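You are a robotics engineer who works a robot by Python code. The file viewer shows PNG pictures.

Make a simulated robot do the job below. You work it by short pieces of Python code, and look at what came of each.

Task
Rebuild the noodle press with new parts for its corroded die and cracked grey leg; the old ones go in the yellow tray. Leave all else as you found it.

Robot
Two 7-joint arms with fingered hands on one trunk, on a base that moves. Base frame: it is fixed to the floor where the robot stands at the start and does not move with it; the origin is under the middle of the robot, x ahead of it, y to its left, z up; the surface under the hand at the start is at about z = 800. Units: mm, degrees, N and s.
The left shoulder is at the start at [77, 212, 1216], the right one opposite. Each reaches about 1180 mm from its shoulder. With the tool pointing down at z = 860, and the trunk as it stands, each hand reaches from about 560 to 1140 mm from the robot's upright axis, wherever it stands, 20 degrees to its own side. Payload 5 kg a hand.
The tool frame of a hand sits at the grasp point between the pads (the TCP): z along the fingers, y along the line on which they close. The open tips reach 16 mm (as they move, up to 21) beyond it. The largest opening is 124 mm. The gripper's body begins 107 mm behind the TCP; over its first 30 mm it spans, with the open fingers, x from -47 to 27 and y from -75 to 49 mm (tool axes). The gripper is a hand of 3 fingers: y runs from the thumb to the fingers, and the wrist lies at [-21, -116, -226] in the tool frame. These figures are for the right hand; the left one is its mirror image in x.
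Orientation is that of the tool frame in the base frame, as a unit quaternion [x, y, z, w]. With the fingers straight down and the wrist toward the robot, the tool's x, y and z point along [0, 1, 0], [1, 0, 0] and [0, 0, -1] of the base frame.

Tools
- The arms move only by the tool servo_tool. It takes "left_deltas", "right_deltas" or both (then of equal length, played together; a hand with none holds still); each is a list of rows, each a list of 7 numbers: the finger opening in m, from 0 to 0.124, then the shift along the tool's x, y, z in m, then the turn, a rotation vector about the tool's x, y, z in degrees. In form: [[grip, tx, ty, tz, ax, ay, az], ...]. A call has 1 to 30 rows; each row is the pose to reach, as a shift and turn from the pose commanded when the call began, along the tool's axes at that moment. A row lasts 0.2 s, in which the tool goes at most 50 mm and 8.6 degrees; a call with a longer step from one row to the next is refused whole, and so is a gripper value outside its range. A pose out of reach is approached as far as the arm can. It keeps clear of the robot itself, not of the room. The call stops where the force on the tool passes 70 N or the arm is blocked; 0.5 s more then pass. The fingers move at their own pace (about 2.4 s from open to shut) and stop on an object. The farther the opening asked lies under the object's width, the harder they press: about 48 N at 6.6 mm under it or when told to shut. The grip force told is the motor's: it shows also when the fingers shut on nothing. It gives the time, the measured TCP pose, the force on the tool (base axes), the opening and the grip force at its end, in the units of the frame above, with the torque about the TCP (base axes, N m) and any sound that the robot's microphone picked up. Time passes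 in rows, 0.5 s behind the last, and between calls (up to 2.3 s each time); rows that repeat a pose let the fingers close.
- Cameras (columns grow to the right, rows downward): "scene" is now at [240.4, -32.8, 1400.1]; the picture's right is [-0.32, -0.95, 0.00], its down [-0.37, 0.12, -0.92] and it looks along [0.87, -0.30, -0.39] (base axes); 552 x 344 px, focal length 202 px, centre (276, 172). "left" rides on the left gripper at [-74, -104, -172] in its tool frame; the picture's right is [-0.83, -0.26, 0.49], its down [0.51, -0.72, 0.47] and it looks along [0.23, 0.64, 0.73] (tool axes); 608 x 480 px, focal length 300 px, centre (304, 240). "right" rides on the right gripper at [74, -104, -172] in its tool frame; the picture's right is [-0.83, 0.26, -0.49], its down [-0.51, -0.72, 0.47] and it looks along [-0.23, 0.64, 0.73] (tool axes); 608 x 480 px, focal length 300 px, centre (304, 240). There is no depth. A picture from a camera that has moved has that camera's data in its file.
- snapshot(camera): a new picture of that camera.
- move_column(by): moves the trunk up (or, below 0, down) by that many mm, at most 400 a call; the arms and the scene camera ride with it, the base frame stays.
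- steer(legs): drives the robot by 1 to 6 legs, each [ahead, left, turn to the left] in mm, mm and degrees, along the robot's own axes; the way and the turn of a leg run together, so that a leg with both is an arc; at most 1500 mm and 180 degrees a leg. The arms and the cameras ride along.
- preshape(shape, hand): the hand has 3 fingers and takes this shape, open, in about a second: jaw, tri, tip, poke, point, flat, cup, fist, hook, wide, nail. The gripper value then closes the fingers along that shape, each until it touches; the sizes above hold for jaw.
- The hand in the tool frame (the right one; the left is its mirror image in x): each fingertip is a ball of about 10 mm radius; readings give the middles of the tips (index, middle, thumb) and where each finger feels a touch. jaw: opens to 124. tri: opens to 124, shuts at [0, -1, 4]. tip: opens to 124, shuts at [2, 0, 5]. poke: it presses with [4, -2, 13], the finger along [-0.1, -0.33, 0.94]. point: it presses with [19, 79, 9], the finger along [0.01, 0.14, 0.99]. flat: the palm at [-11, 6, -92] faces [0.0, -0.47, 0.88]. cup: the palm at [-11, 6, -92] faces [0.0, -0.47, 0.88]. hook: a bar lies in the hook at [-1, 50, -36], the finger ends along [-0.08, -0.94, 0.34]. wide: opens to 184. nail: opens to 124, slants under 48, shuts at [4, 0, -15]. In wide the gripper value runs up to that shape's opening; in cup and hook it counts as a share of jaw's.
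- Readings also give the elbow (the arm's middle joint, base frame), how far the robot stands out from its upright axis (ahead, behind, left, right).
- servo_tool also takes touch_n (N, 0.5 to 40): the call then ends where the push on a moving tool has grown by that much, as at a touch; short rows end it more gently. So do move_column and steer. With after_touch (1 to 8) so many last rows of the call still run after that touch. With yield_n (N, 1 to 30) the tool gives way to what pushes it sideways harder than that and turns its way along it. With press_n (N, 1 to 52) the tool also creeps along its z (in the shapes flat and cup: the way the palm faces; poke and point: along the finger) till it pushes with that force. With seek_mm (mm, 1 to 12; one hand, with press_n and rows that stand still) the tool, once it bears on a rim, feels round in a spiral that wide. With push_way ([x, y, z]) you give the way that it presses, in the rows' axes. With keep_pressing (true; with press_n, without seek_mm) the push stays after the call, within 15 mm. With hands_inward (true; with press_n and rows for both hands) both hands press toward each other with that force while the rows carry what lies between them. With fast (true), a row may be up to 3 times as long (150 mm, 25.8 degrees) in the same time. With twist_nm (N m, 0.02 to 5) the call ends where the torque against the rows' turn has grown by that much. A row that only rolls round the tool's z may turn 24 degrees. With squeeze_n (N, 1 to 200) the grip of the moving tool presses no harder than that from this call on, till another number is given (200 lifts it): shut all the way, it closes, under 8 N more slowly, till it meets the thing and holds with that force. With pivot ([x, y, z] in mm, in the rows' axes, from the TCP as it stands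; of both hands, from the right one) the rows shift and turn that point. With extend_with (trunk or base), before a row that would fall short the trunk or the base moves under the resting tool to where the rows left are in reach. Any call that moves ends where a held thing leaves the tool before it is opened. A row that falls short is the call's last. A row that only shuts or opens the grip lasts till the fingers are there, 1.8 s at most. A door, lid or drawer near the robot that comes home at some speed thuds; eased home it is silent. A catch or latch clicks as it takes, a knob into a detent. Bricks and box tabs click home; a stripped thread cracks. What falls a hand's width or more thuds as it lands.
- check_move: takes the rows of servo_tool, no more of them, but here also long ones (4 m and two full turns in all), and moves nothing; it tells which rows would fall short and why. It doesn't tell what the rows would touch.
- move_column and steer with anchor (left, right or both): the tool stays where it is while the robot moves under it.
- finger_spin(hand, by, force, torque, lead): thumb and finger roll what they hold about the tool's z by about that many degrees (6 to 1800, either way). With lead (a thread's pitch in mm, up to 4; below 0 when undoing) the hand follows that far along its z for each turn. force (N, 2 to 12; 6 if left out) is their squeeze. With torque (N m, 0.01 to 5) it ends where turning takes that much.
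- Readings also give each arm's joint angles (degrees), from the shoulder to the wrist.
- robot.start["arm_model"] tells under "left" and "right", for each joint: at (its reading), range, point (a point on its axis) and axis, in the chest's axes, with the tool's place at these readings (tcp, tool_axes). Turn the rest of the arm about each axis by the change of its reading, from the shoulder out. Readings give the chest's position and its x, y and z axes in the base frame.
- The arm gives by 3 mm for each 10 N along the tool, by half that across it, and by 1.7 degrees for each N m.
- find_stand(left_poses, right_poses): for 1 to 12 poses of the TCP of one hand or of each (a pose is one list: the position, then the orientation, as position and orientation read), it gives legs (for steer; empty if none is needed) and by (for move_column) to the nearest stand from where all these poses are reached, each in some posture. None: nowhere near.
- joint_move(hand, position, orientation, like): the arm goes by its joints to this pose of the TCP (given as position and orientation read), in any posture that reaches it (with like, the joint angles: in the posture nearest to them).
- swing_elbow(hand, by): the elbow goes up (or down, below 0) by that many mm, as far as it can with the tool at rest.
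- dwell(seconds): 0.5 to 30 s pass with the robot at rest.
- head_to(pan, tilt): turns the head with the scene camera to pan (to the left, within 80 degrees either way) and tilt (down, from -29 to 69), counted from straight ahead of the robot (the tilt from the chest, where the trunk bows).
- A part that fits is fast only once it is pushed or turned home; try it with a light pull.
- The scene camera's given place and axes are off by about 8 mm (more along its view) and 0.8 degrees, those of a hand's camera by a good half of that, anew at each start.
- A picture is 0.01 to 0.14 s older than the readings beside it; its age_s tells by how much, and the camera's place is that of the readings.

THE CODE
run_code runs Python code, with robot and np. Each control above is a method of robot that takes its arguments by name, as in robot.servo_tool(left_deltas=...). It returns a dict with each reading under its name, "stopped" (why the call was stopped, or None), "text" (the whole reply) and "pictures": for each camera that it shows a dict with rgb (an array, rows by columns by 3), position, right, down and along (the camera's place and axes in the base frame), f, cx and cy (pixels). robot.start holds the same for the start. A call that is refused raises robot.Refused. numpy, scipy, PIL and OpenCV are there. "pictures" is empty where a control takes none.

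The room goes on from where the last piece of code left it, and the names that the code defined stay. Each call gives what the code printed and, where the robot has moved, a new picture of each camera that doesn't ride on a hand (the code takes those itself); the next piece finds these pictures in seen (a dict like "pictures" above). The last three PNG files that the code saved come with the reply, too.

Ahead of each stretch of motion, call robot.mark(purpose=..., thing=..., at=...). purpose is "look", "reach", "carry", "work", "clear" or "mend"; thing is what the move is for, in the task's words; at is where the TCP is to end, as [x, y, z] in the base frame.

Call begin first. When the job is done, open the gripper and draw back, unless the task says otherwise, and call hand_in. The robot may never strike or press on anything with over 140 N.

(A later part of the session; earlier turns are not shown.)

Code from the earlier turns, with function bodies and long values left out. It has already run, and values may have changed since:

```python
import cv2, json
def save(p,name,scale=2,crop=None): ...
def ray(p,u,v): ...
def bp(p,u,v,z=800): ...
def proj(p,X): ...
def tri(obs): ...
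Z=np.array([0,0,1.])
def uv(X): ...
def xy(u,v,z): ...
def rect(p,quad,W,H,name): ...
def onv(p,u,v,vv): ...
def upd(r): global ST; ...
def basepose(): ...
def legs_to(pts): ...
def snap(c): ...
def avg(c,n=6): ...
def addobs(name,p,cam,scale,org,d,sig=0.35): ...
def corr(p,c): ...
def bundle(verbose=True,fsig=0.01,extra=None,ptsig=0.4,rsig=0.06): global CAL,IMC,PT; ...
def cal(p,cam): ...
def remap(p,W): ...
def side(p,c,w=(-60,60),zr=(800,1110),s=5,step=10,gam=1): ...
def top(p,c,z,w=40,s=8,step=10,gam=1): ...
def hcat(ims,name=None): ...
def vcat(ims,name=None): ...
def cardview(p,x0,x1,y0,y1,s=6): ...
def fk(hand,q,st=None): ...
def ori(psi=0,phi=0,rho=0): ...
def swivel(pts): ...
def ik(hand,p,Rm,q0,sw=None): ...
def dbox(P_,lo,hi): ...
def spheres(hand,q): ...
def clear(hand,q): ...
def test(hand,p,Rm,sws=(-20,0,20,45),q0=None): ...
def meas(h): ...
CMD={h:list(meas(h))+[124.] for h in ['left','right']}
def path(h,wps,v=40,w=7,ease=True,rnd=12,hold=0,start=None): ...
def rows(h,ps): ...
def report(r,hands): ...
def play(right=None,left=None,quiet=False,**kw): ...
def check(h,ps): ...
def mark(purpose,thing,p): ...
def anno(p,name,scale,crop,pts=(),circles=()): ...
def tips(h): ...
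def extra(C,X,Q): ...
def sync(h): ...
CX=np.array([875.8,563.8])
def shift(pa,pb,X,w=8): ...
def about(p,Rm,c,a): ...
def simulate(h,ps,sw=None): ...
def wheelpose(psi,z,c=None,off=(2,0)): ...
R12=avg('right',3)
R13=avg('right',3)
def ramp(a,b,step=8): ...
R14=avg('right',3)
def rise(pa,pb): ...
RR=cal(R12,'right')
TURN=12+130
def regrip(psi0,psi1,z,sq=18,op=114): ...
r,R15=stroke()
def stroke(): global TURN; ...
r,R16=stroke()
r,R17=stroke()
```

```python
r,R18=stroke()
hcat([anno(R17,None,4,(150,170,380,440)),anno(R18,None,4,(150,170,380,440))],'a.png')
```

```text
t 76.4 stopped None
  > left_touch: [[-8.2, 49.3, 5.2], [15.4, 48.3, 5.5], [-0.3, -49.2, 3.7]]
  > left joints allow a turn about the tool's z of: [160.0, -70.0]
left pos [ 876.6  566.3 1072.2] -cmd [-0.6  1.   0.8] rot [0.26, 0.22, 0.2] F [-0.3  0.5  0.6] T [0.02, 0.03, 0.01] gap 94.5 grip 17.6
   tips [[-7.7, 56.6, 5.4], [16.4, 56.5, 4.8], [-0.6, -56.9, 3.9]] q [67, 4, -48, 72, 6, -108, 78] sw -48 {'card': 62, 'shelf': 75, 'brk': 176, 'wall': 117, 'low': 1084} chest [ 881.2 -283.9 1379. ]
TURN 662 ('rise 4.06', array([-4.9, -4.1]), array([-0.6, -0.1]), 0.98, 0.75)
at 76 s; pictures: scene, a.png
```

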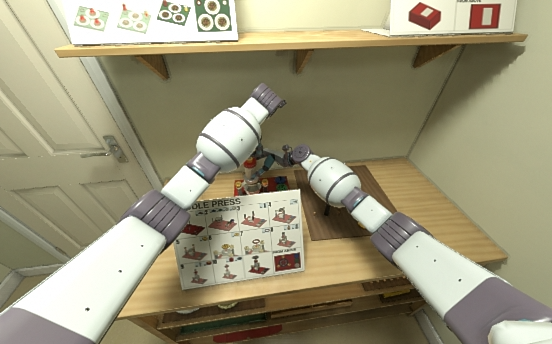

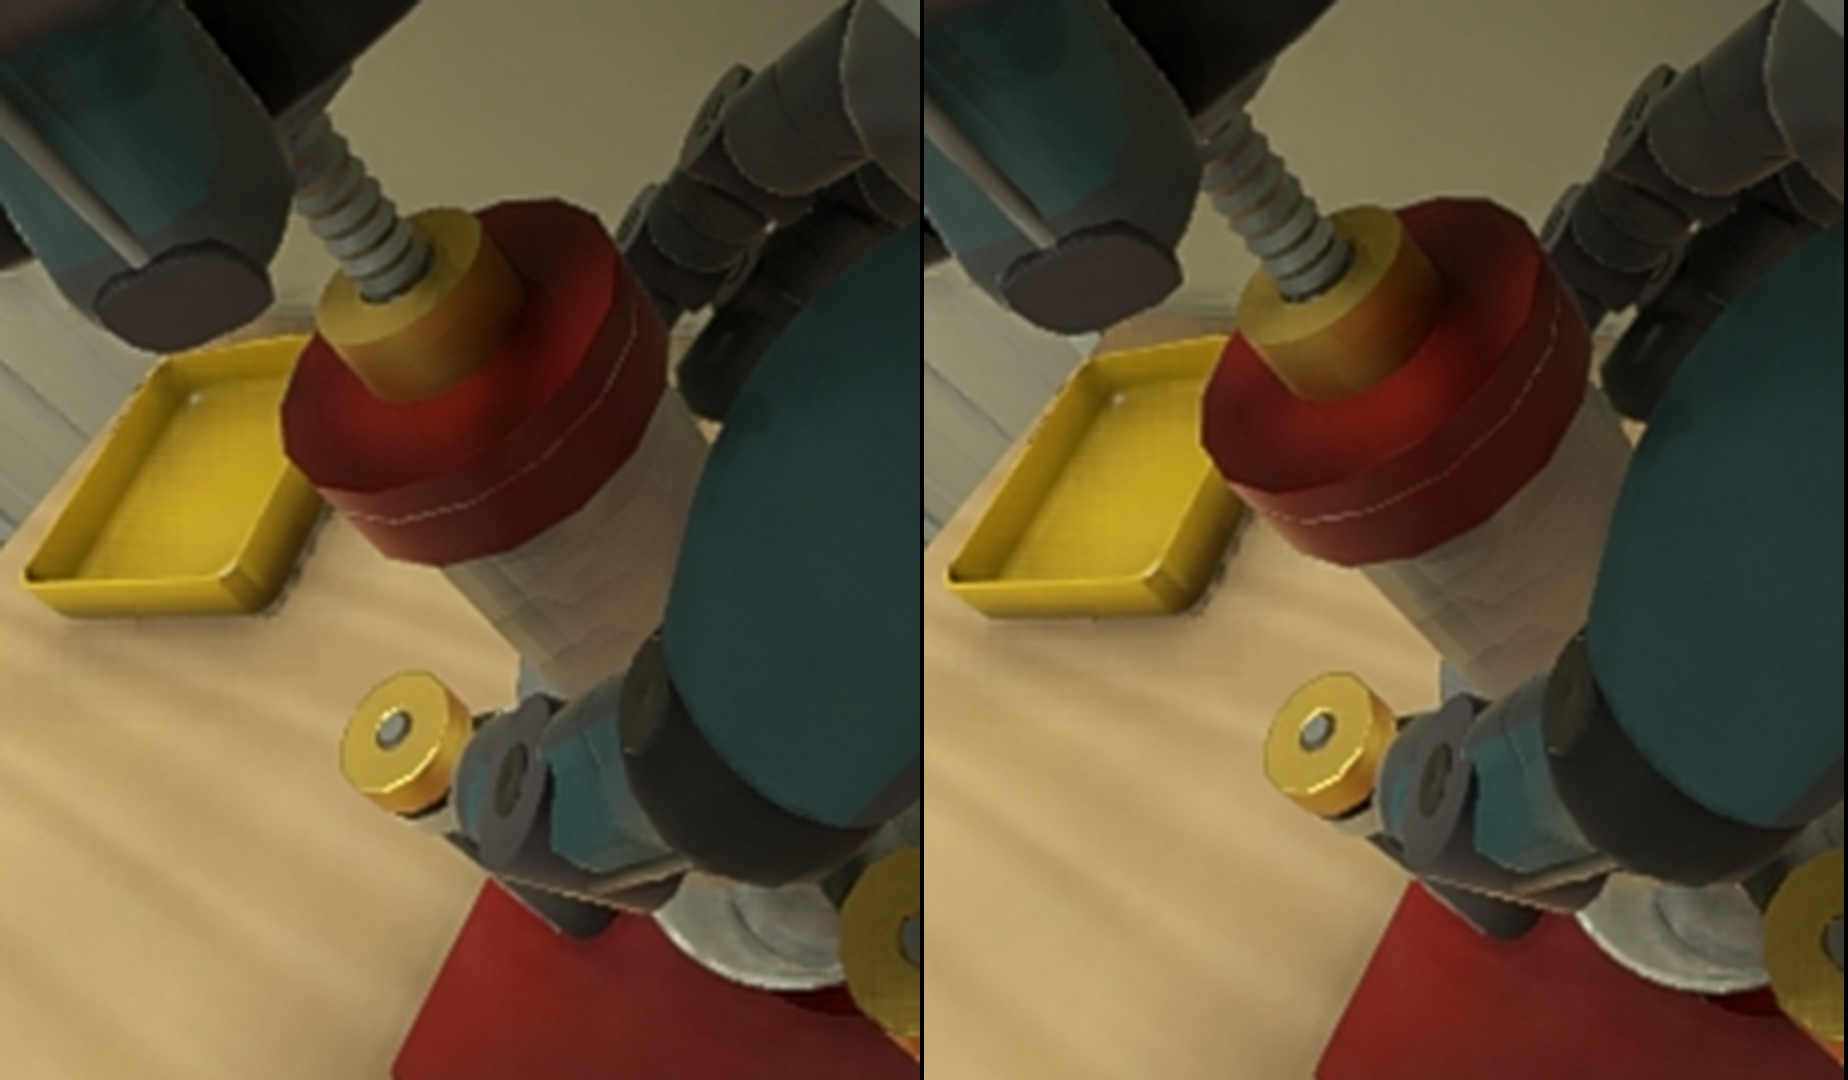

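```python
p0,Rl,_=CMD['left'];p0=p0.copy()
mark('work','noodle press barrel',p0+[0,0,7])
r=play(left=[(p0+[0,0,d],Rl,0) for d in (0,1.5,3.5,5.5,7,7,7)],squeeze_n=32,touch_n=15)
R19=avg('right',3);print(rise(RR,R19))
hcat([anno(R18,None,4,(150,170,380,440)),anno(R19,None,4,(150,170,380,440))],'a.png')
```

```text
t 78.2 stopped None
  > left_mean force: [0.9, 0.91, -0.61]
  > left_touch: [[-9.2, 48.9, 5.0], [14.8, 48.5, 4.8], [1.0, -49.5, 4.2]]
  > right_mean force: [0.07, 0.08, -0.08]
  > left joints allow a turn about the tool's z of: [160.0, -70.0]
  > heard: pop, pop
left pos [ 876.3  566.9 1078.8] -cmd [-0.9  1.7  0.4] rot [0.17, 0.15, -0.02] F [-0.   1.7 -1.4] T [0.03, -0.0, 0.04] gap 92.6 grip 31.7
   tips [[-8.6, 55.2, 5.6], [15.6, 55.8, 5.0], [1.0, -55.9, 4.2]] q [68, 4, -47, 72, 6, -109, 77] sw -48 {'card': 64, 'shelf': 66, 'brk': 171, 'wall': 117, 'low': 1087} chest [ 880.7 -284.7 1378.9]
('rise 3.72', array([-3.5, -4. ]), array([ 0.1, -0.1]), 0.98, 0.74)
at 78 s; pictures: scene, a.png
```

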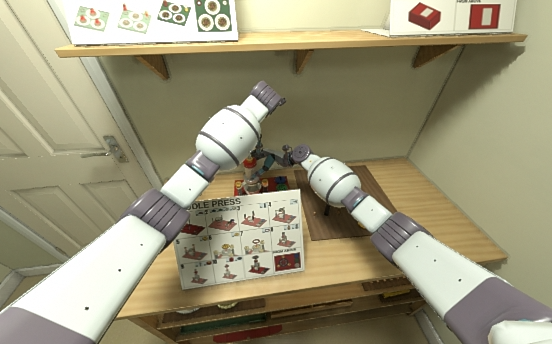

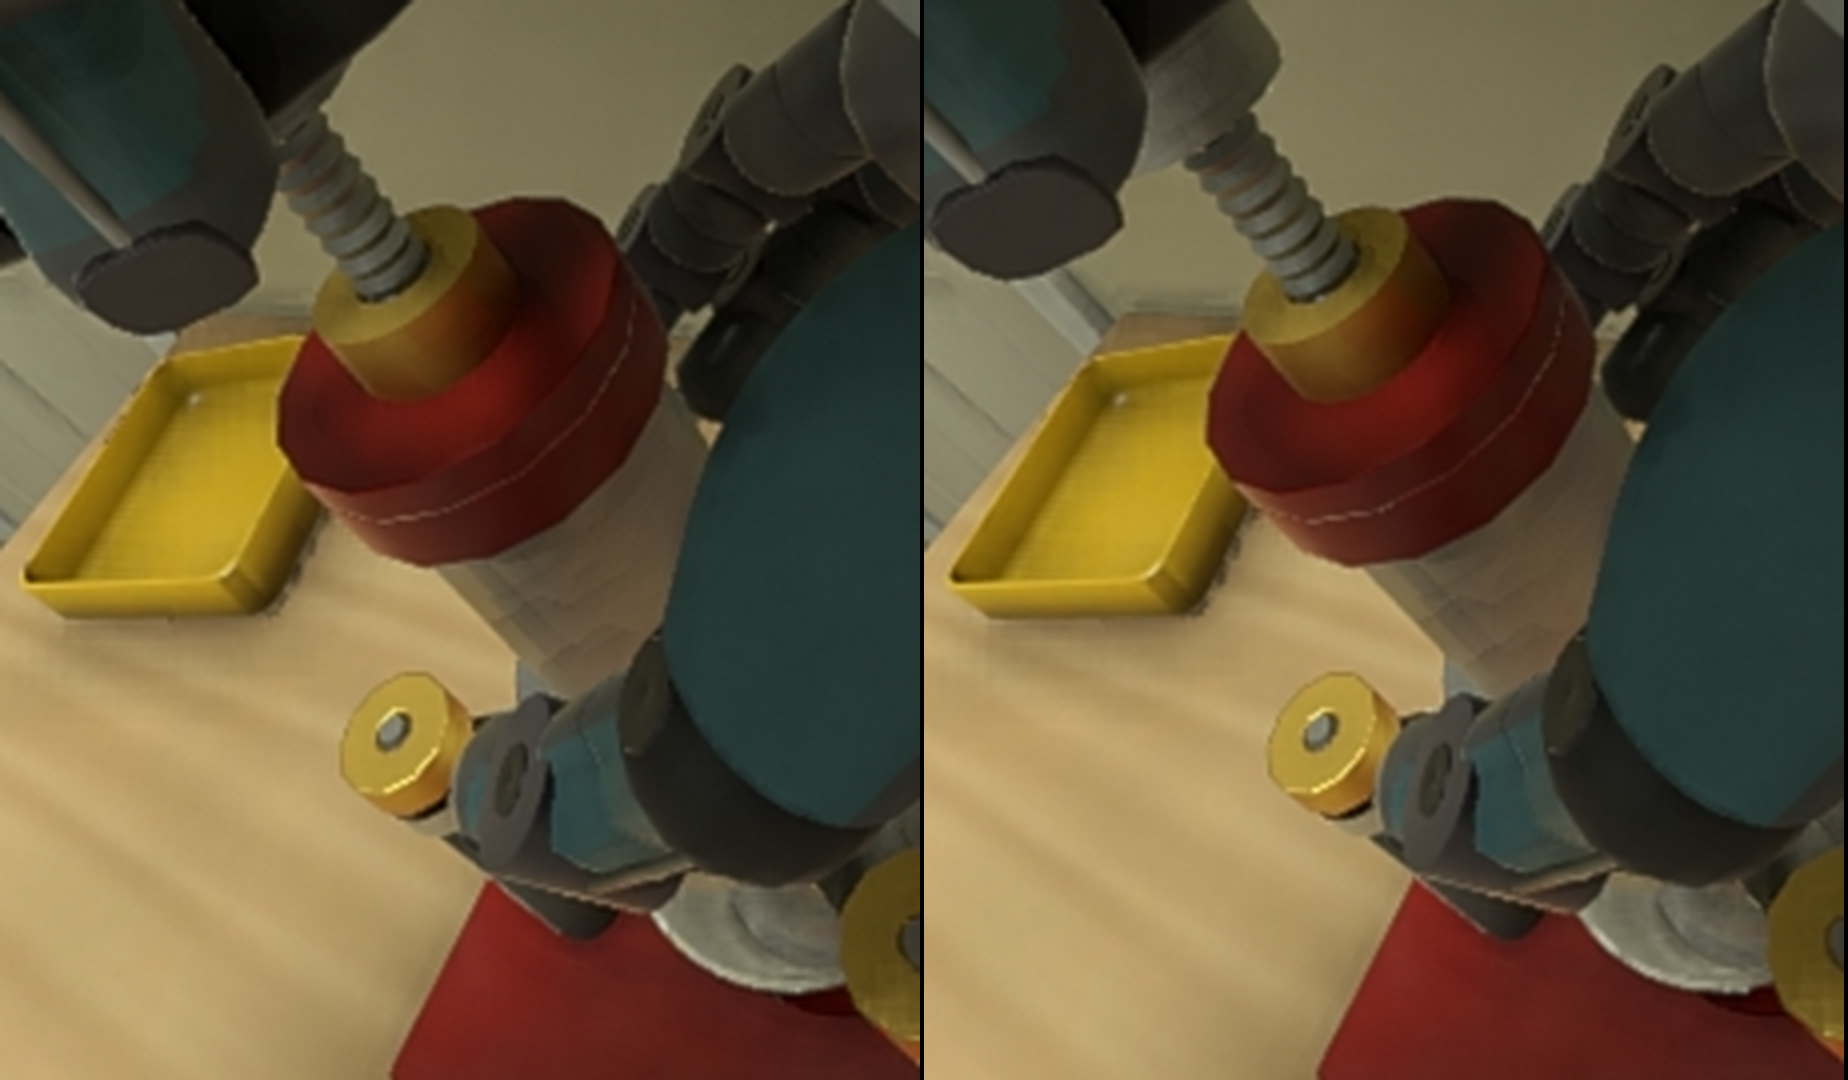

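```python
mark('mend','noodle press wheel',p0)
r=play(left=[(p0+[0,0,d],Rl,0) for d in (5,3,1.5,0,-1.5,-3,-4.5,-6,-6)],touch_n=16)
R20=avg('right',3);L20=avg('left',3);print(rise(RR,R20))
hcat([anno(R18,None,3,(50,0,380,440)),anno(R20,None,3,(50,0,380,440))],'a.png')
```

```text
t 80.1 stopped None
  > left_touch: [[-7.4, 48.6, 5.5], [14.5, 48.6, 4.4], [-1.7, -48.5, 4.5]]
  > left joints allow a turn about the tool's z of: [160.0, -20.0]
  > heard: snap
left pos [ 876.7  565.2 1070.7] -cmd [-0.5  0.   5.3] rot [0.25, 0.06, 0.09] F [-1.1  1.9 10.1] T [-0.08, -0.06, 0.0] gap 92.9 grip 31.4
   tips [[-8.1, 55.6, 6.1], [15.6, 55.8, 5.0], [-1.0, -56.4, 4.5]] q [67, 5, -48, 72, 7, -108, 78] sw -48 {'card': 64, 'shelf': 75, 'brk': 176, 'wall': 116, 'low': 1086} chest [ 881.6 -285.1 1379.7]
('rise 3.87', array([-3. , -5.9]), array([ 0.5, -1.6]), 0.98, 0.75)
at 80 s; pictures: scene, a.png
```

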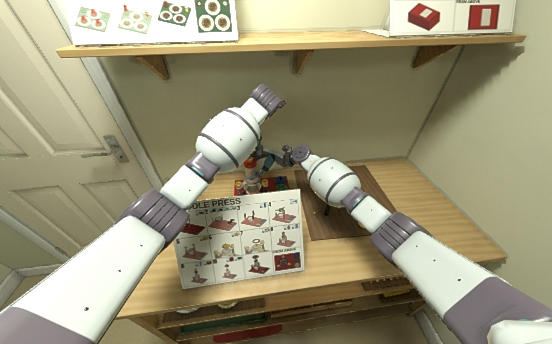

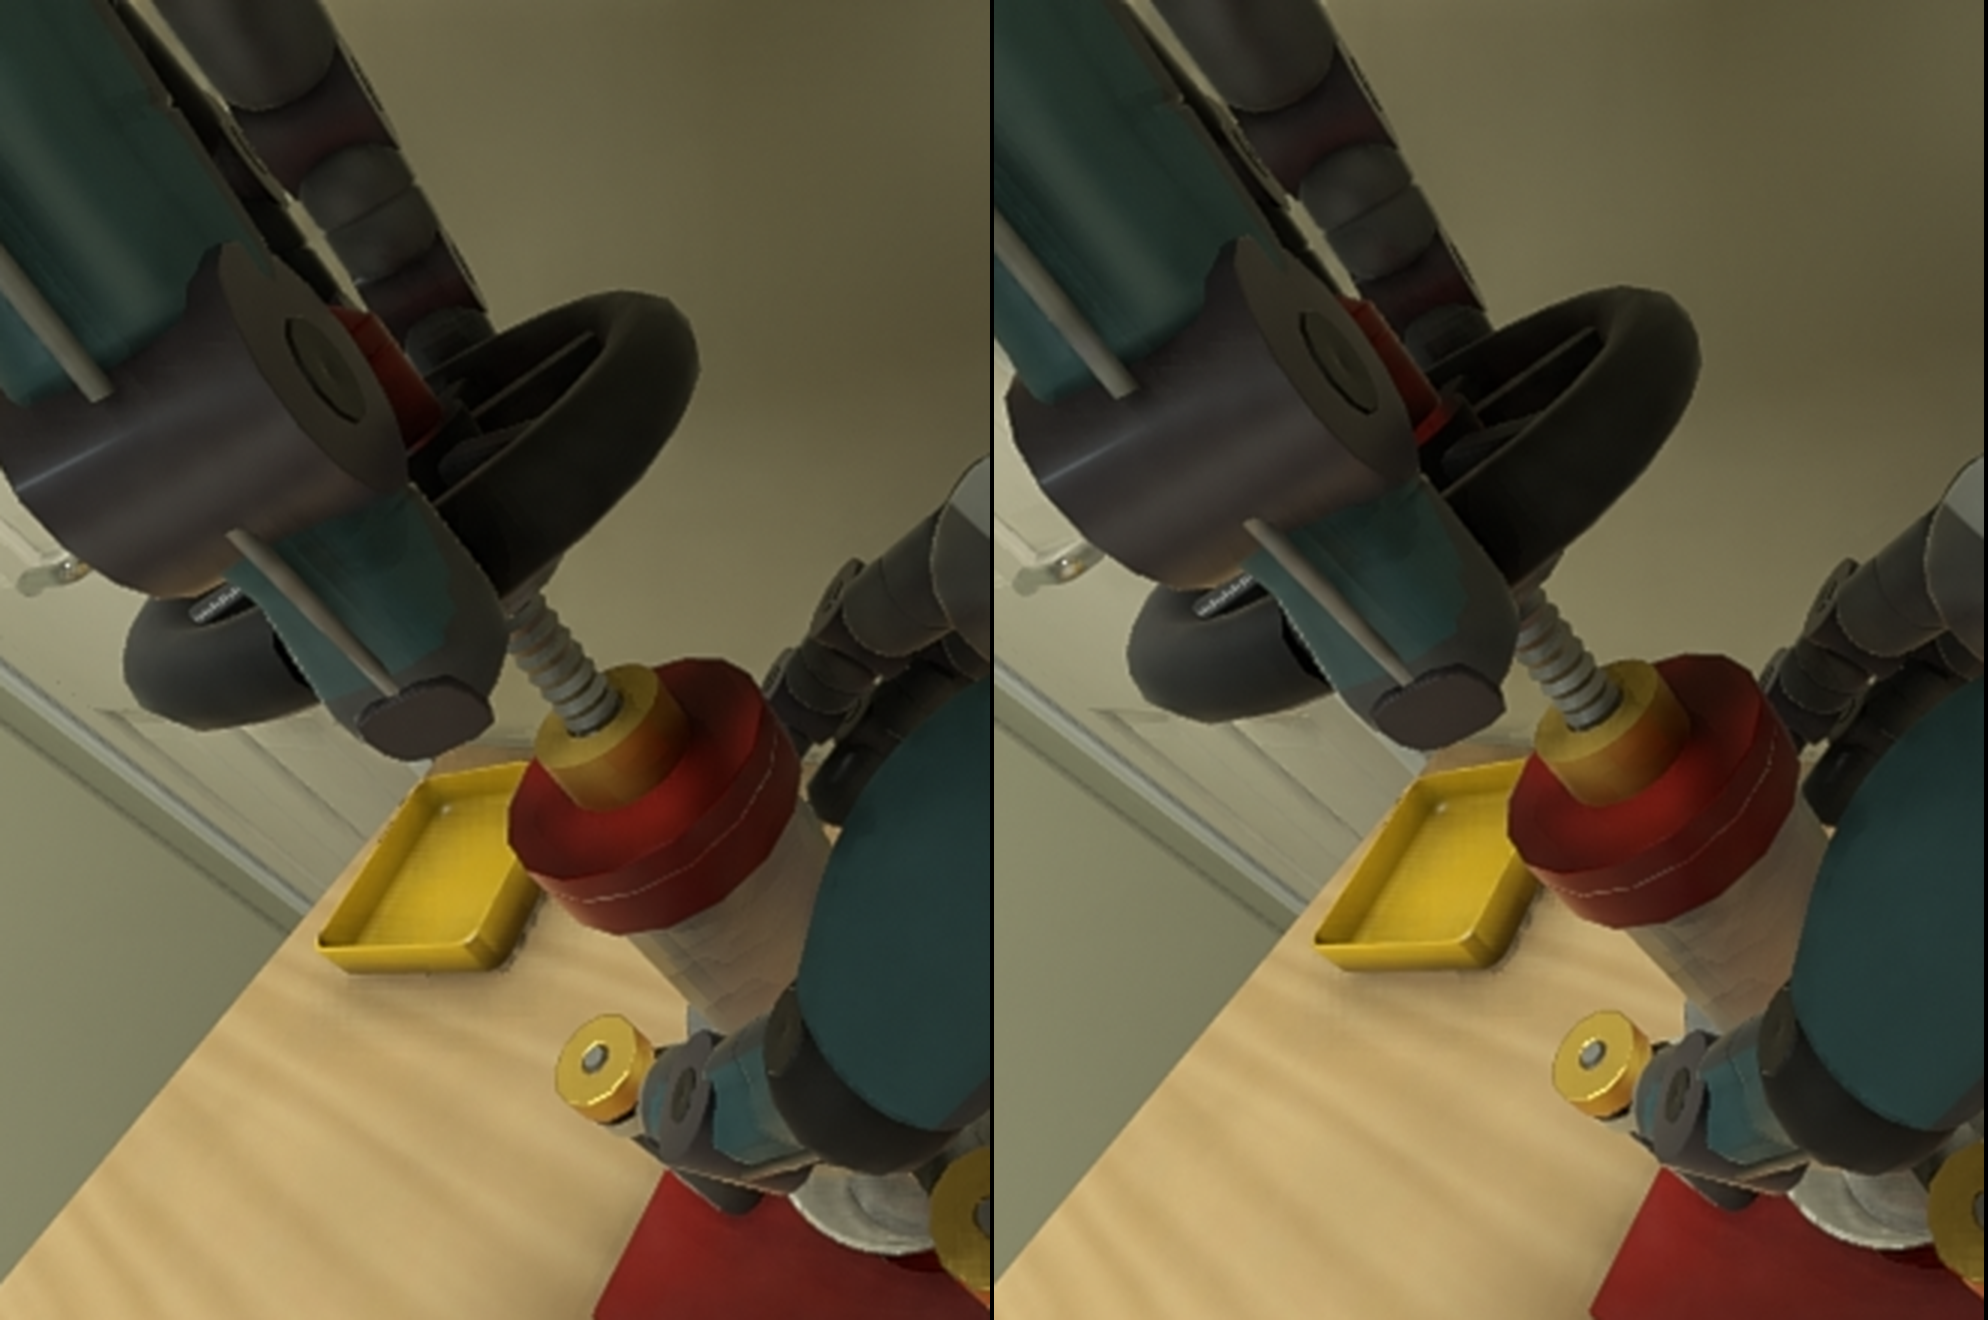

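```python
pr,Rr,_=CMD['right'];pr=pr.copy()
mark('reach','noodle press barrel',pr)
r=play(left=[(p0+[0,0,-2],Rl,0),(p0,Rl,118),(p0,Rl,118),(p0,Rl,118)],right=[(pr,Rr,70),(pr,Rr,56),(pr,Rr,0),(pr,Rr,0),(pr,Rr,0),(pr,Rr,0)],squeeze_n=28)
R21=avg('right',3)
mark('work','noodle press barrel',pr+[0,0,7])
r=play(right=[(pr+[0,0,d],Rr,0) for d in (1.5,3.5,5.5,7,7,7)],touch_n=14)
R22=avg('right',3);L22=avg('left',3)
hcat([anno(R21,None,3,(50,0,380,440)),anno(R22,None,3,(50,0,380,440))],'a.png')
```

```text
t 82.4 stopped None
  > left_mean force: [-0.04, 0.01, -0.2]
  > right_mean force: [0.45, 1.69, 0.87]
  > right_touch: [[9.2, 23.0, 5.7], [-14.0, 22.9, 5.7], [0.7, -26.2, 4.2]]
  > left joints allow a turn about the tool's z of: [160.0, -70.0]
  > right joints allow a turn about the tool's z of: [110.0, 0.0]
right pos [877.4 566.1 949.8] -cmd [-0.   1.5  0. ] rot [0.18, 0.09, -0.6] F [-0.   1.2  1.6] T [-0.02, -0.03, -0.04] gap 39.9 grip 28.0
   tips [[8.3, 29.1, 5.8], [-14.9, 29.5, 5.5], [0.8, -32.5, 2.9]] q [52, 21, -41, 62, -86, 44, -171] sw -44 {'card': 56, 'shelf': 309, 'brk': 292, 'wall': 90, 'low': 962} chest [ 881.4 -283.9 1379.2]
left pos [ 876.2  566.2 1071.9] -cmd [-1.   1.   0.5] rot [0.17, 0.15, -0.02] F [0.2 0.3 0.3] T [-0.01, 0.03, -0.04] gap 115.1 grip 0.1
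   tips [[-7.6, 69.4, 5.0], [15.6, 69.3, 5.2], [-1.9, -70.3, 2.7]] q [67, 5, -48, 72, 7, -108, 78] sw -48 {'card': 63, 'shelf': 73, 'brk': 175, 'wall': 116, 'low': 1086} chest [ 881.4 -283.9 1379.2]
t 83.8 stopped None
  > left_mean force: [-0.27, 0.08, -0.58]
  > right_mean force: [1.48, 6.69, -6.82]
  > right_touch: [[7.1, 23.2, 5.0], [-13.7, 23.7, 6.8], [-0.1, -24.9, 4.7]]
  > right joints allow a turn about the tool's z of: [110.0, 0.0]
right pos [876.3 565.2 950.6] -cmd [-1.2  0.5 -6.2] rot [-0.25, -0.21, -0.59] F [-2.5  6.7 -7.2] T [0.03, -0.05, -0.02] gap 39.0 grip 28.7
   tips [[9.0, 29.8, 5.2], [-15.2, 30.7, 4.9], [-0.2, -32.6, 2.8]] q [52, 22, -42, 63, -87, 44, -170] sw -43 {'card': 58, 'shelf': 306, 'brk': 290, 'wall': 91, 'low': 964} chest [ 881.4 -282.6 1379.4]
at 84 s; pictures: scene, a.png
```

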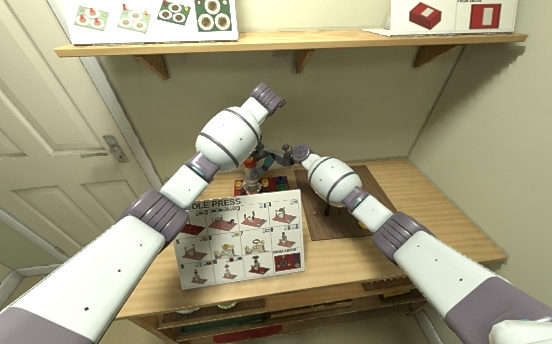

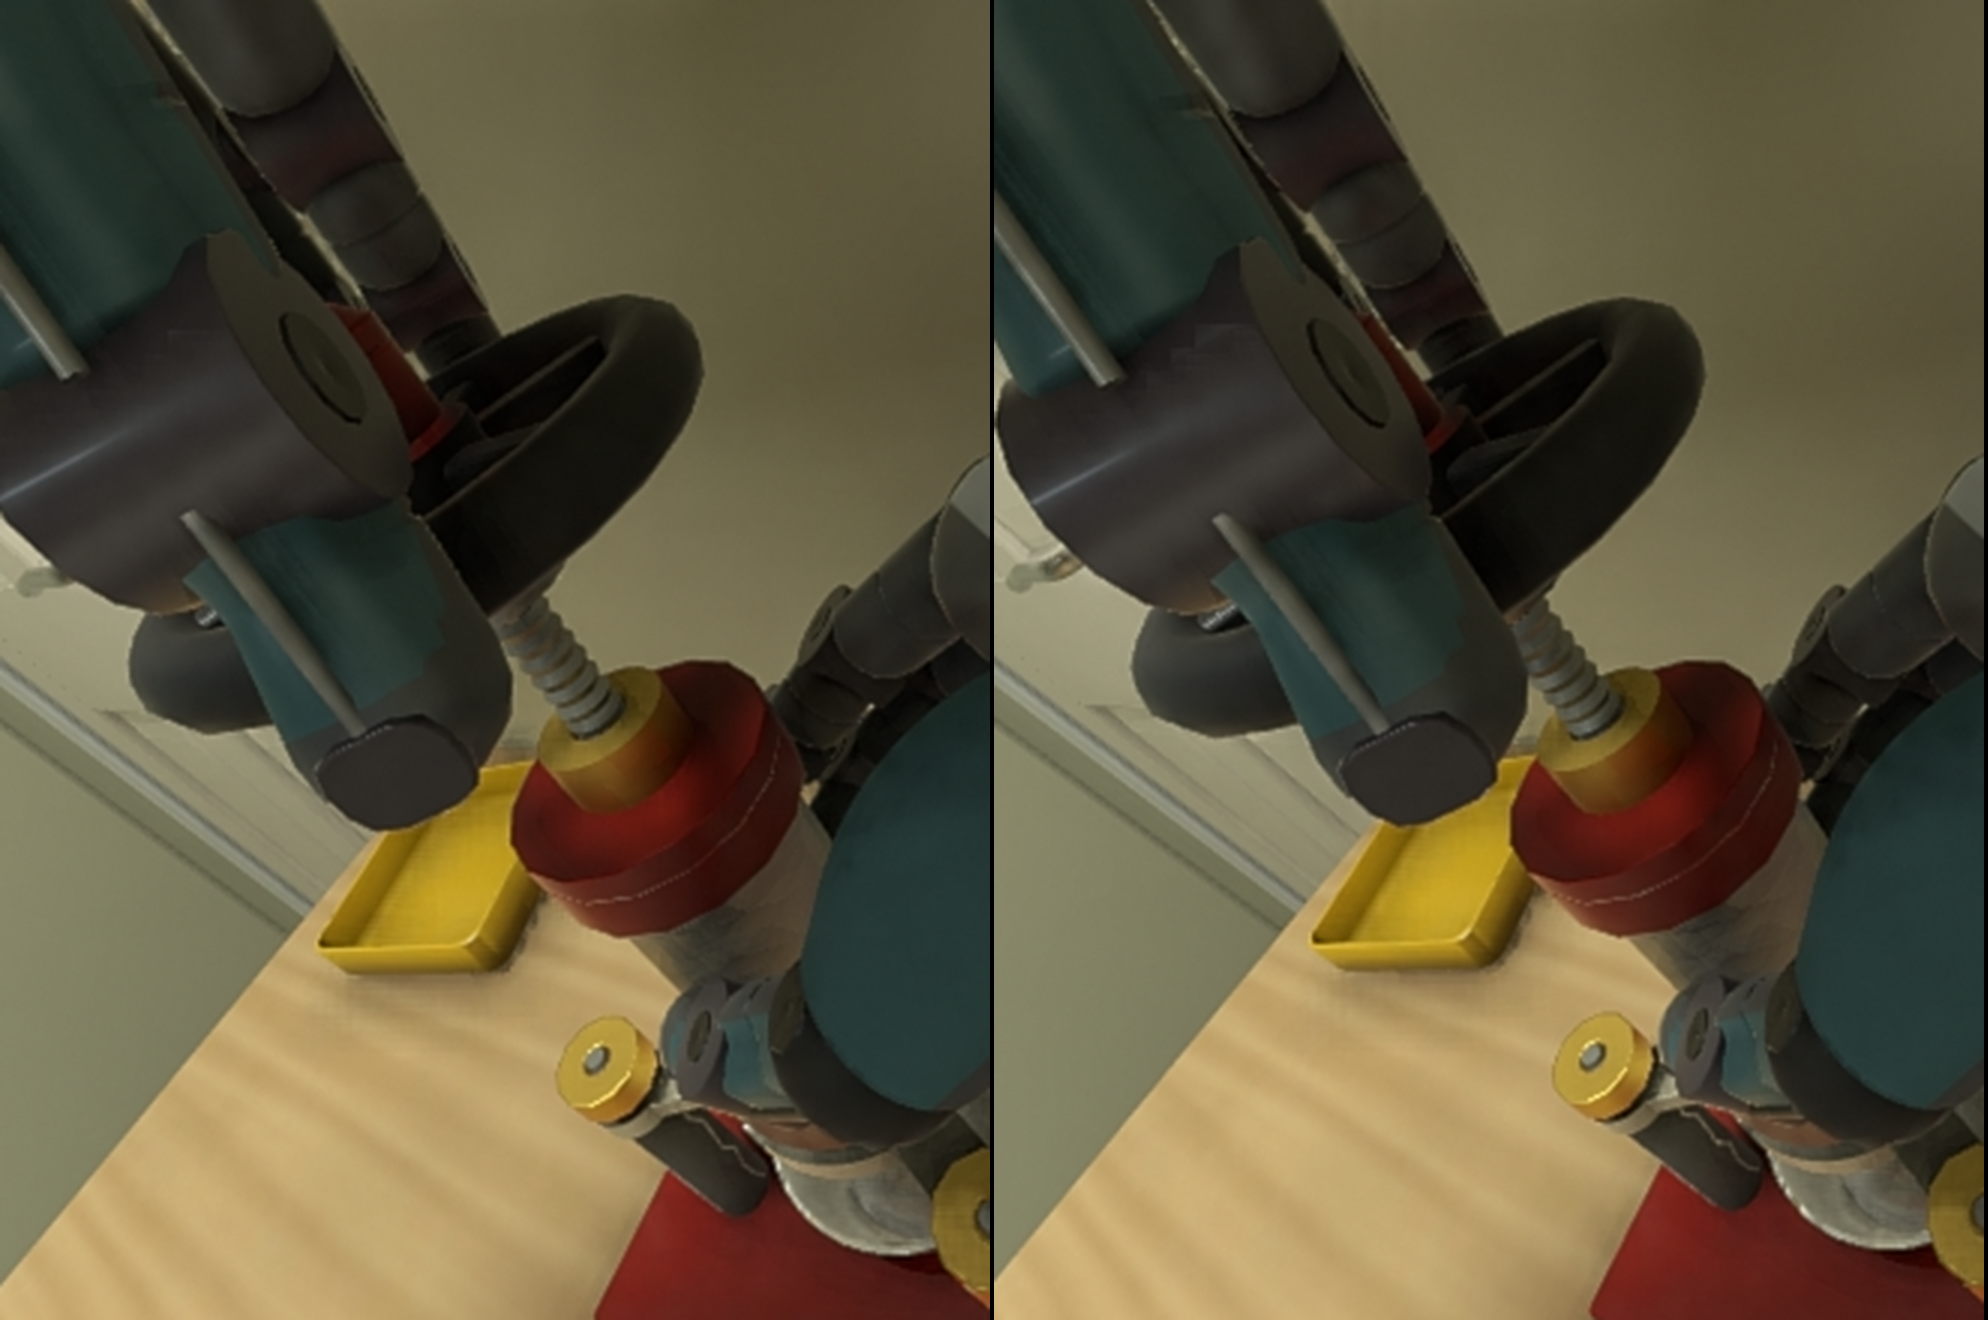

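```python
pl=np.array([CX[0],CX[1],1112.])
ps=path('left',[(p0+[0,0,20],ori(25),124),(pl,ori(-10),124),(pl+[-45,-15,5],ori(-55),124)],w=8,v=25)
simulate('left',ps[::2])
mark('clear','noodle press wheel',ps[-1][0])
r=play(left=ps,right=[tuple(CMD['right'])])
R23=avg('right',3);L23=avg('left',3)
hcat([anno(R23,None,2,(50,0,400,480)),anno(L23,None,2,(0,0,608,480))],'a.png')
```

```text
left n 7 worst {'card': 62, 'shelf': 39, 'brk': 105, 'wall': 110, 'low': 1081} ikerr 0.0 qend [ 67.  20. -39.  78.  60. -81. -17.]
t 87.1 stopped None
  > right_touch: [[8.4, 23.7, 5.2], [-15.8, 23.5, 6.8], [0.2, -24.5, 3.5]]
  > left joints allow a turn about the tool's z of: [80.0, -190.0]
  > right joints allow a turn about the tool's z of: [120.0, 0.0]
right pos [876.2 564.9 950.5] -cmd [-1.2  0.2 -6.3] rot [-0.2, -0.19, -0.49] F [-3.7  5.7 -7.1] T [0.06, -0.0, -0.01] gap 39.3 grip 27.7
   tips [[9.0, 29.8, 5.2], [-16.4, 31.0, 4.9], [-0.6, -32.0, 3.0]] q [52, 22, -42, 63, -87, 44, -170] sw -44 {'card': 57, 'shelf': 307, 'brk': 290, 'wall': 91, 'low': 965} chest [ 881.5 -282.8 1379.2]
left pos [ 829.1  550.  1117.3] -cmd [-1.7  1.2  0.3] rot [0.15, 0.21, 0.23] F [ 0.5  0.3 -0.1] T [0.01, 0.02, -0.01] gap 119.0 grip 0.1
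   tips [[-8.5, 69.4, 4.0], [16.5, 71.3, 5.2], [-0.3, -72.0, 2.3]] q [69, 22, -43, 77, 65, -79, -19] sw -43 {'card': 104, 'shelf': 37, 'brk': 100, 'wall': 126, 'low': 1116} chest [ 881.5 -282.8 1379.2]
at 87 s; pictures: scene, a.png
```

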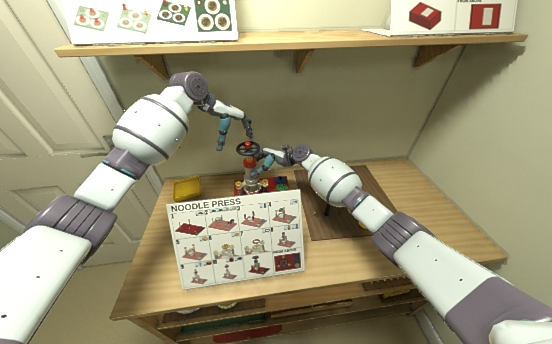

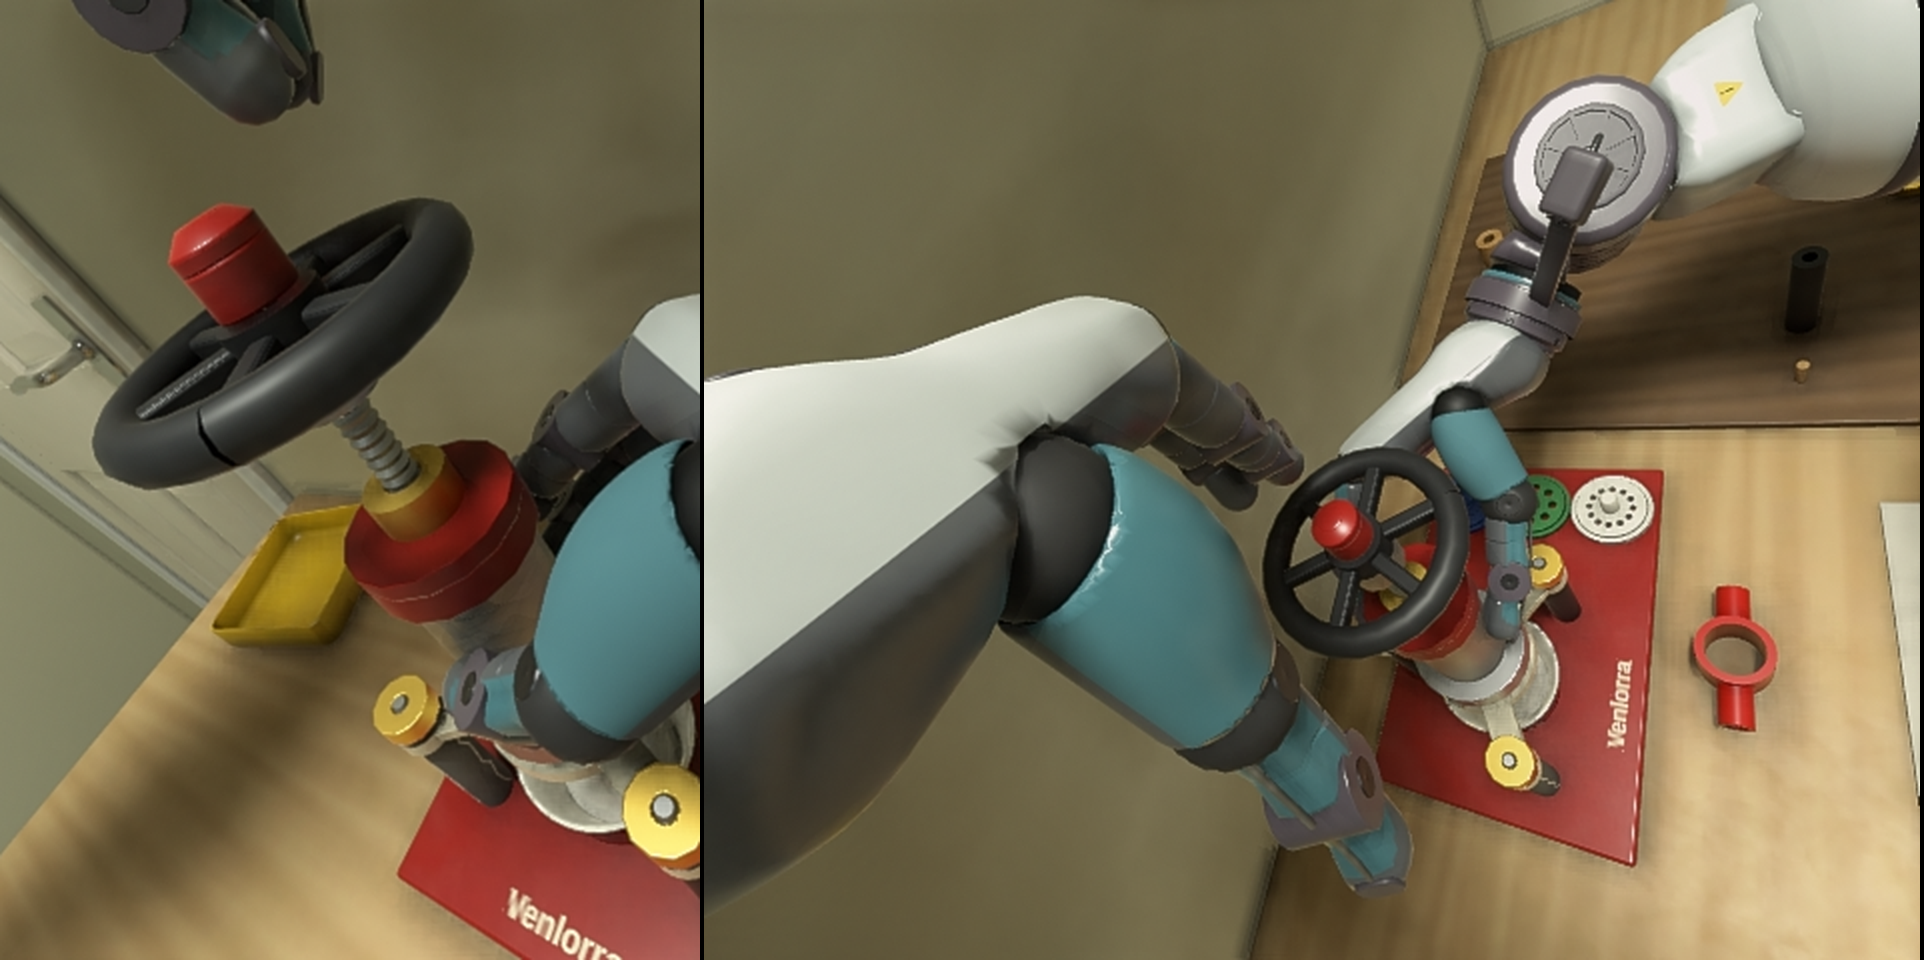

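```python
mark('work','noodle press barrel',pr+[-0.8,1.4,12])
r=play(right=[(pr+[-0.8*k,1.4*k,d],Rr,0) for k,d in ((.6,8),(1,9.5),(1,11),(1,12),(1,12),(1,12))],touch_n=12)
R24=avg('right',3);L24=avg('left',3)
hcat([anno(R24,None,2,(50,0,400,480)),anno(L24,None,4,(270,200,510,440))],'a.png')
print(shift(cal(L23,'left'),cal(L24,'left'),PT['knob']+[0,0,5]),shift(cal(L23,'left'),cal(L24,'left'),PT['nFL']))
```

```text
t 88.5 stopped stopped in row 5 (right hand): the force on the tool changed by as much as was asked; the commanded pose now lies on the row's line, as far along as the tool got
  > right_touch: [[7.9, 23.3, 4.6], [-14.7, 22.8, 6.9], [-1.8, -25.0, 3.4]]
  > right joints allow a turn about the tool's z of: [110.0, 0.0]
  > stopped in row 5 (right hand): the force on the tool changed by as much as was asked; the commanded pose now lies on the row's line, as far along as the tool got
right pos [877.  566.2 951.6] -cmd [  0.3   0.1 -10.2] rot [-0.26, -0.56, -0.61] F [ 2.1  1.  -8.9] T [-0.06, -0.1, -0.02] gap 38.8 grip 27.7
   tips [[8.0, 29.3, 4.6], [-15.9, 30.5, 4.2], [-2.2, -33.5, 3.2]] q [52, 22, -42, 63, -87, 44, -170] sw -43 {'card': 56, 'shelf': 304, 'brk': 287, 'wall': 90, 'low': 967} chest [ 880.8 -283.2 1380.3]
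([-0.25, -1.25], 0.99, 'up1mm', [-0.56, -0.5]) ([0.0, -0.5], 0.96, 'up1mm', [-0.22, -0.12])
at 89 s; pictures: scene, a.png
```

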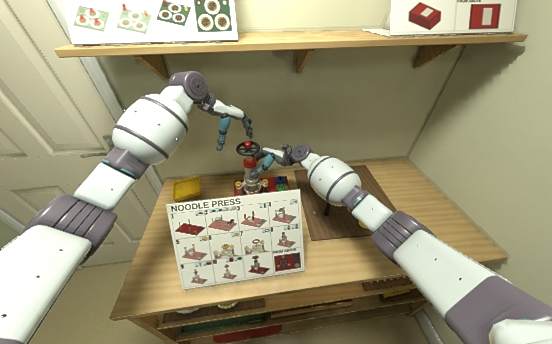

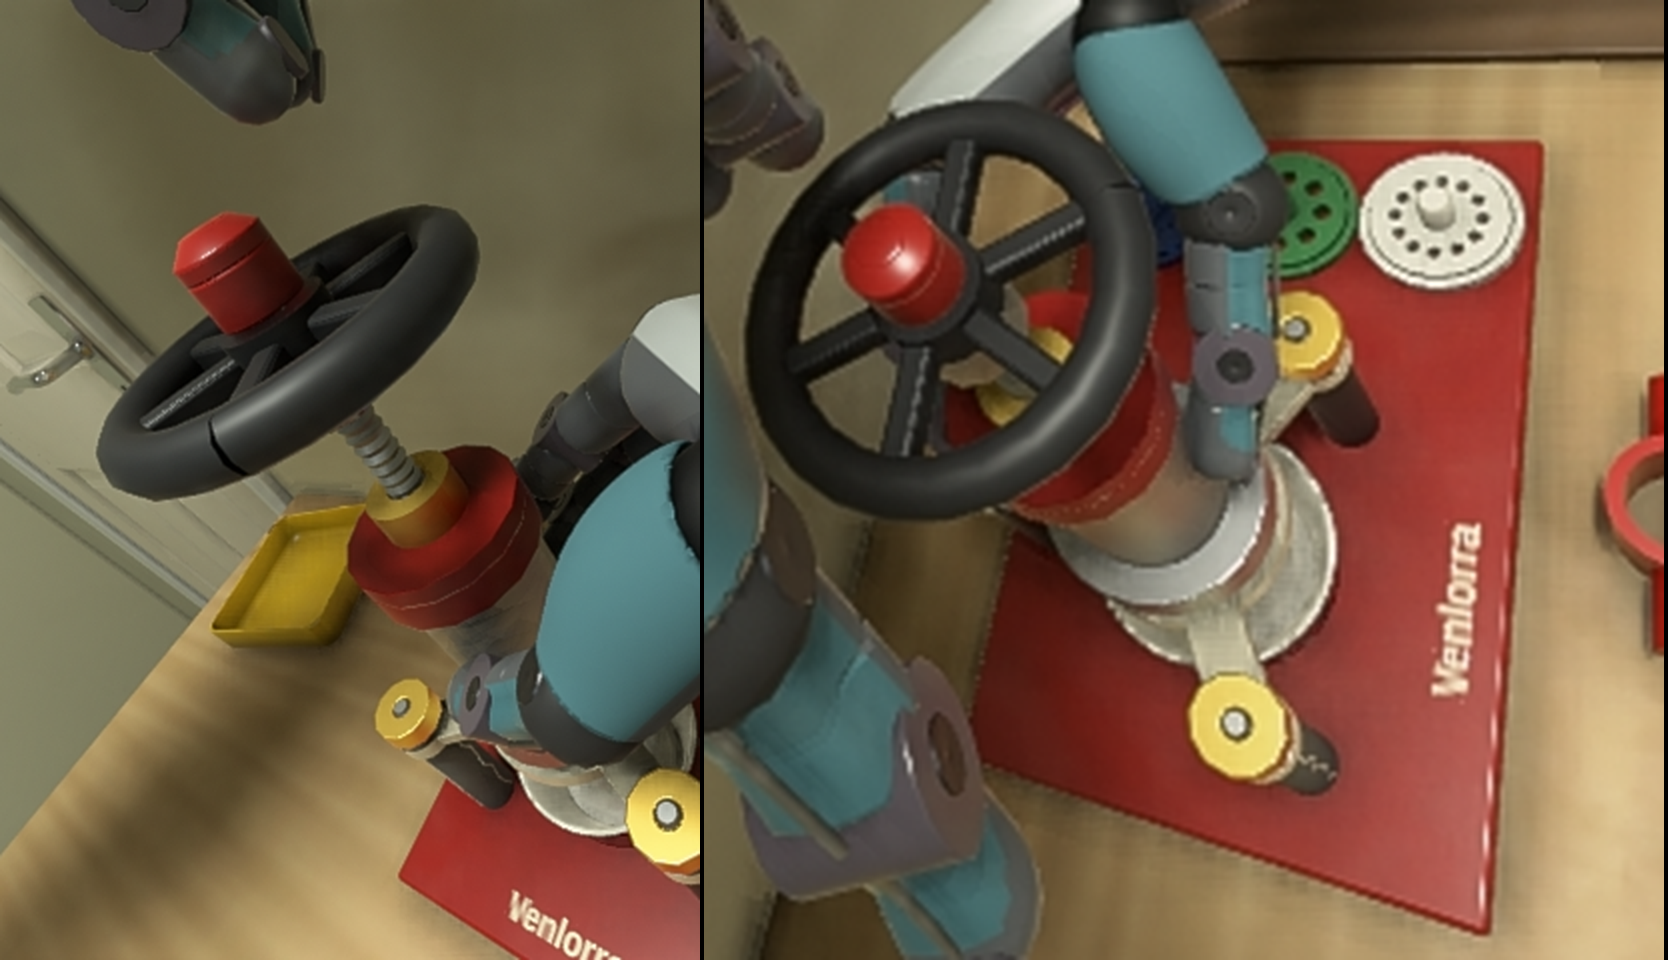

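```python
pm,Rm_=meas('right');CMD['right'][0]=np.array([pr[0]-0.8,pr[1]+1.4,pm[2]+1.5]);
def rise(pa,pb):
    def sh(X,w):
        a=proj(pa,xy(*X));b=proj(pb,xy(*X));s=8
        def patch(p,c,w):
            g=np.arange(-w,w,1/s);im=p['rgb'].astype(np.float32)
            im=im/(im.sum(2,keepdims=True)+30)
            return cv2.remap(im,(c[0]-.5+g[None,:]+0*g[:,None]).astype(np.float32),(c[1]-.5+g[:,None]+0*g[None,:]).astype(np.float32),cv2.INTER_CUBIC)
        m=cv2.matchTemplate(patch(pb,b,w+14),patch(pa,a,w),cv2.TM_CCOEFF_NORMED);_,mx,_,l=cv2.minMaxLoc(m)
        return np.array(l)/s-14,mx
    pb=cal(pb,'right');X=(CX[0]+8,CX[1]-4,1004);s1,m1=sh(X,22);s0,m0=sh(PT['nFL'],14);up=proj(pa,xy(*X)+Z)-proj(pa,xy(*X))
    return 'rise %.2f'%((s1-s0)@up/(up@up)),s1,s0,round(m1,2),round(m0,2)
for p in (R13,R14,R15,R16,R17,R18,R19,R20,R21,R23,R24): print(rise(RR,p))
z=1067+TURN/360*2.4;pw,Rw=wheelpose(-85,z)
ps=path('left',[(pw+[0,0,38],ori(-75),124),(pw,Rw,116,15)],w=8,v=25,rnd=8)+[(pw,Rw,0)]
mark('reach','noodle press wheel',pw)
pr2=CMD['right'][0]-[0,0,2]
r=play(left=ps,right=[(pr2,Rr,0),(pr2,Rr,70)],squeeze_n=18)
mark('work','noodle press barrel',wheelpose(45,z)[0])
r=play(left=[wheelpose(a,z+(a+85)/360*2.4)+(0,) for a in ramp(-85,45,8.3)],twist_nm=0.35)
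TURN+=130;R25=avg('right',3);print('TURN',TURN,rise(RR,R25))
hcat([anno(R18,None,4,(150,170,380,440)),anno(R25,None,4,(150,170,380,440))],'a.png')
```

```text
('rise 0.32', array([-0.2, -0.4]), array([0., 0.]), 0.96, 0.73)
('rise 0.79', array([-0.4, -0.6]), array([0.5, 0.1]), 0.99, 0.75)
('rise 1.55', array([-1.1, -1.5]), array([0.4, 0.1]), 0.98, 0.75)
('rise 2.37', array([-2. , -2.4]), array([0.1, 0.2]), 0.97, 0.75)
('rise 3.05', array([-2.1, -3.4]), array([ 0.8, -0.1]), 0.94, 0.75)
('rise 3.83', array([-3.1, -4.1]), array([ 0.8, -0.2]), 0.98, 0.75)
('rise 3.56', array([-3.6, -2.6]), array([0.1, 0.9]), 0.98, 0.74)
('rise 3.90', array([-5.6, -2.9]), array([-1.2,  0.8]), 0.98, 0.75)
('rise 4.50', array([-5.9, -5.4]), array([-1.2, -0.9]), 0.98, 0.73)
('rise 3.11', array([-2.1, -2.1]), array([0.8, 1.2]), 0.99, 0.89)
('rise 4.04', array([-4.9, -4.2]), array([-0.5, -0.4]), 0.99, 0.89)
t 91.7 stopped None
  > left_touch: [[-5.7, 47.8, 5.3], [14.3, 46.8, 4.9], [2.0, -51.2, 1.9]]
  > left joints allow a turn about the tool's z of: [40.0, -200.0]
  > right joints allow a turn about the tool's z of: [90.0, 0.0]
right pos [876.9 563.1 949.9] -cmd [ 0.2 -2.9 -1.2] rot [-0.37, -0.44, -0.47] F [-0.4  0.4 -1. ] T [0.01, 0.02, 0.01] gap 69.0 grip 0.0
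   tips [[7.8, 44.7, 5.3], [-16.5, 45.6, 4.8], [-0.4, -45.8, 2.9]] q [52, 22, -42, 63, -87, 44, -170] sw -43 {'card': 54, 'shelf': 307, 'brk': 291, 'wall': 92, 'low': 963} chest [ 880.1 -284.5 1380. ]
left pos [ 876.2  562.2 1072.8] -cmd [0.2 0.3 1.4] rot [0.1, 0.21, 0.29] F [ 1.  -0.4  0. ] T [0.05, 0.02, -0.02] gap 98.4 grip 17.8
   tips [[-7.6, 55.4, 4.2], [14.0, 55.0, 5.3], [0.1, -60.1, 3.8]] q [73, 13, -44, 56, 77, -84, -55] sw -45 {'card': 91, 'shelf': 71, 'brk': 129, 'wall': 87, 'low': 1131} chest [ 880.1 -284.5 1380. ]
t 95.6 stopped None
  > left_touch: [[-6.0, 49.1, 6.4], [13.9, 47.6, 4.9], [0.1, -51.6, 2.3]]
  > left joints allow a turn about the tool's z of: [160.0, -70.0]
left pos [ 875.6  564.9 1073.9] -cmd [-1.6 -0.3  1.6] rot [0.41, 0.05, -0.14] F [-0.   3.9  0.8] T [-0.01, -0.05, -0.06] gap 98.3 grip 18.0
   tips [[-8.5, 54.6, 6.3], [16.1, 54.6, 4.7], [0.3, -57.8, 3.7]] q [67, 4, -47, 72, 5, -108, 77] sw -49 {'card': 63, 'shelf': 71, 'brk': 175, 'wall': 117, 'low': 1083} chest [ 880.1 -284.  1379.9]
TURN 792 ('rise 4.21', array([-3.8, -4.5]), array([ 0.4, -0.1]), 0.99, 0.74)
at 96 s; pictures: scene, a.png
```

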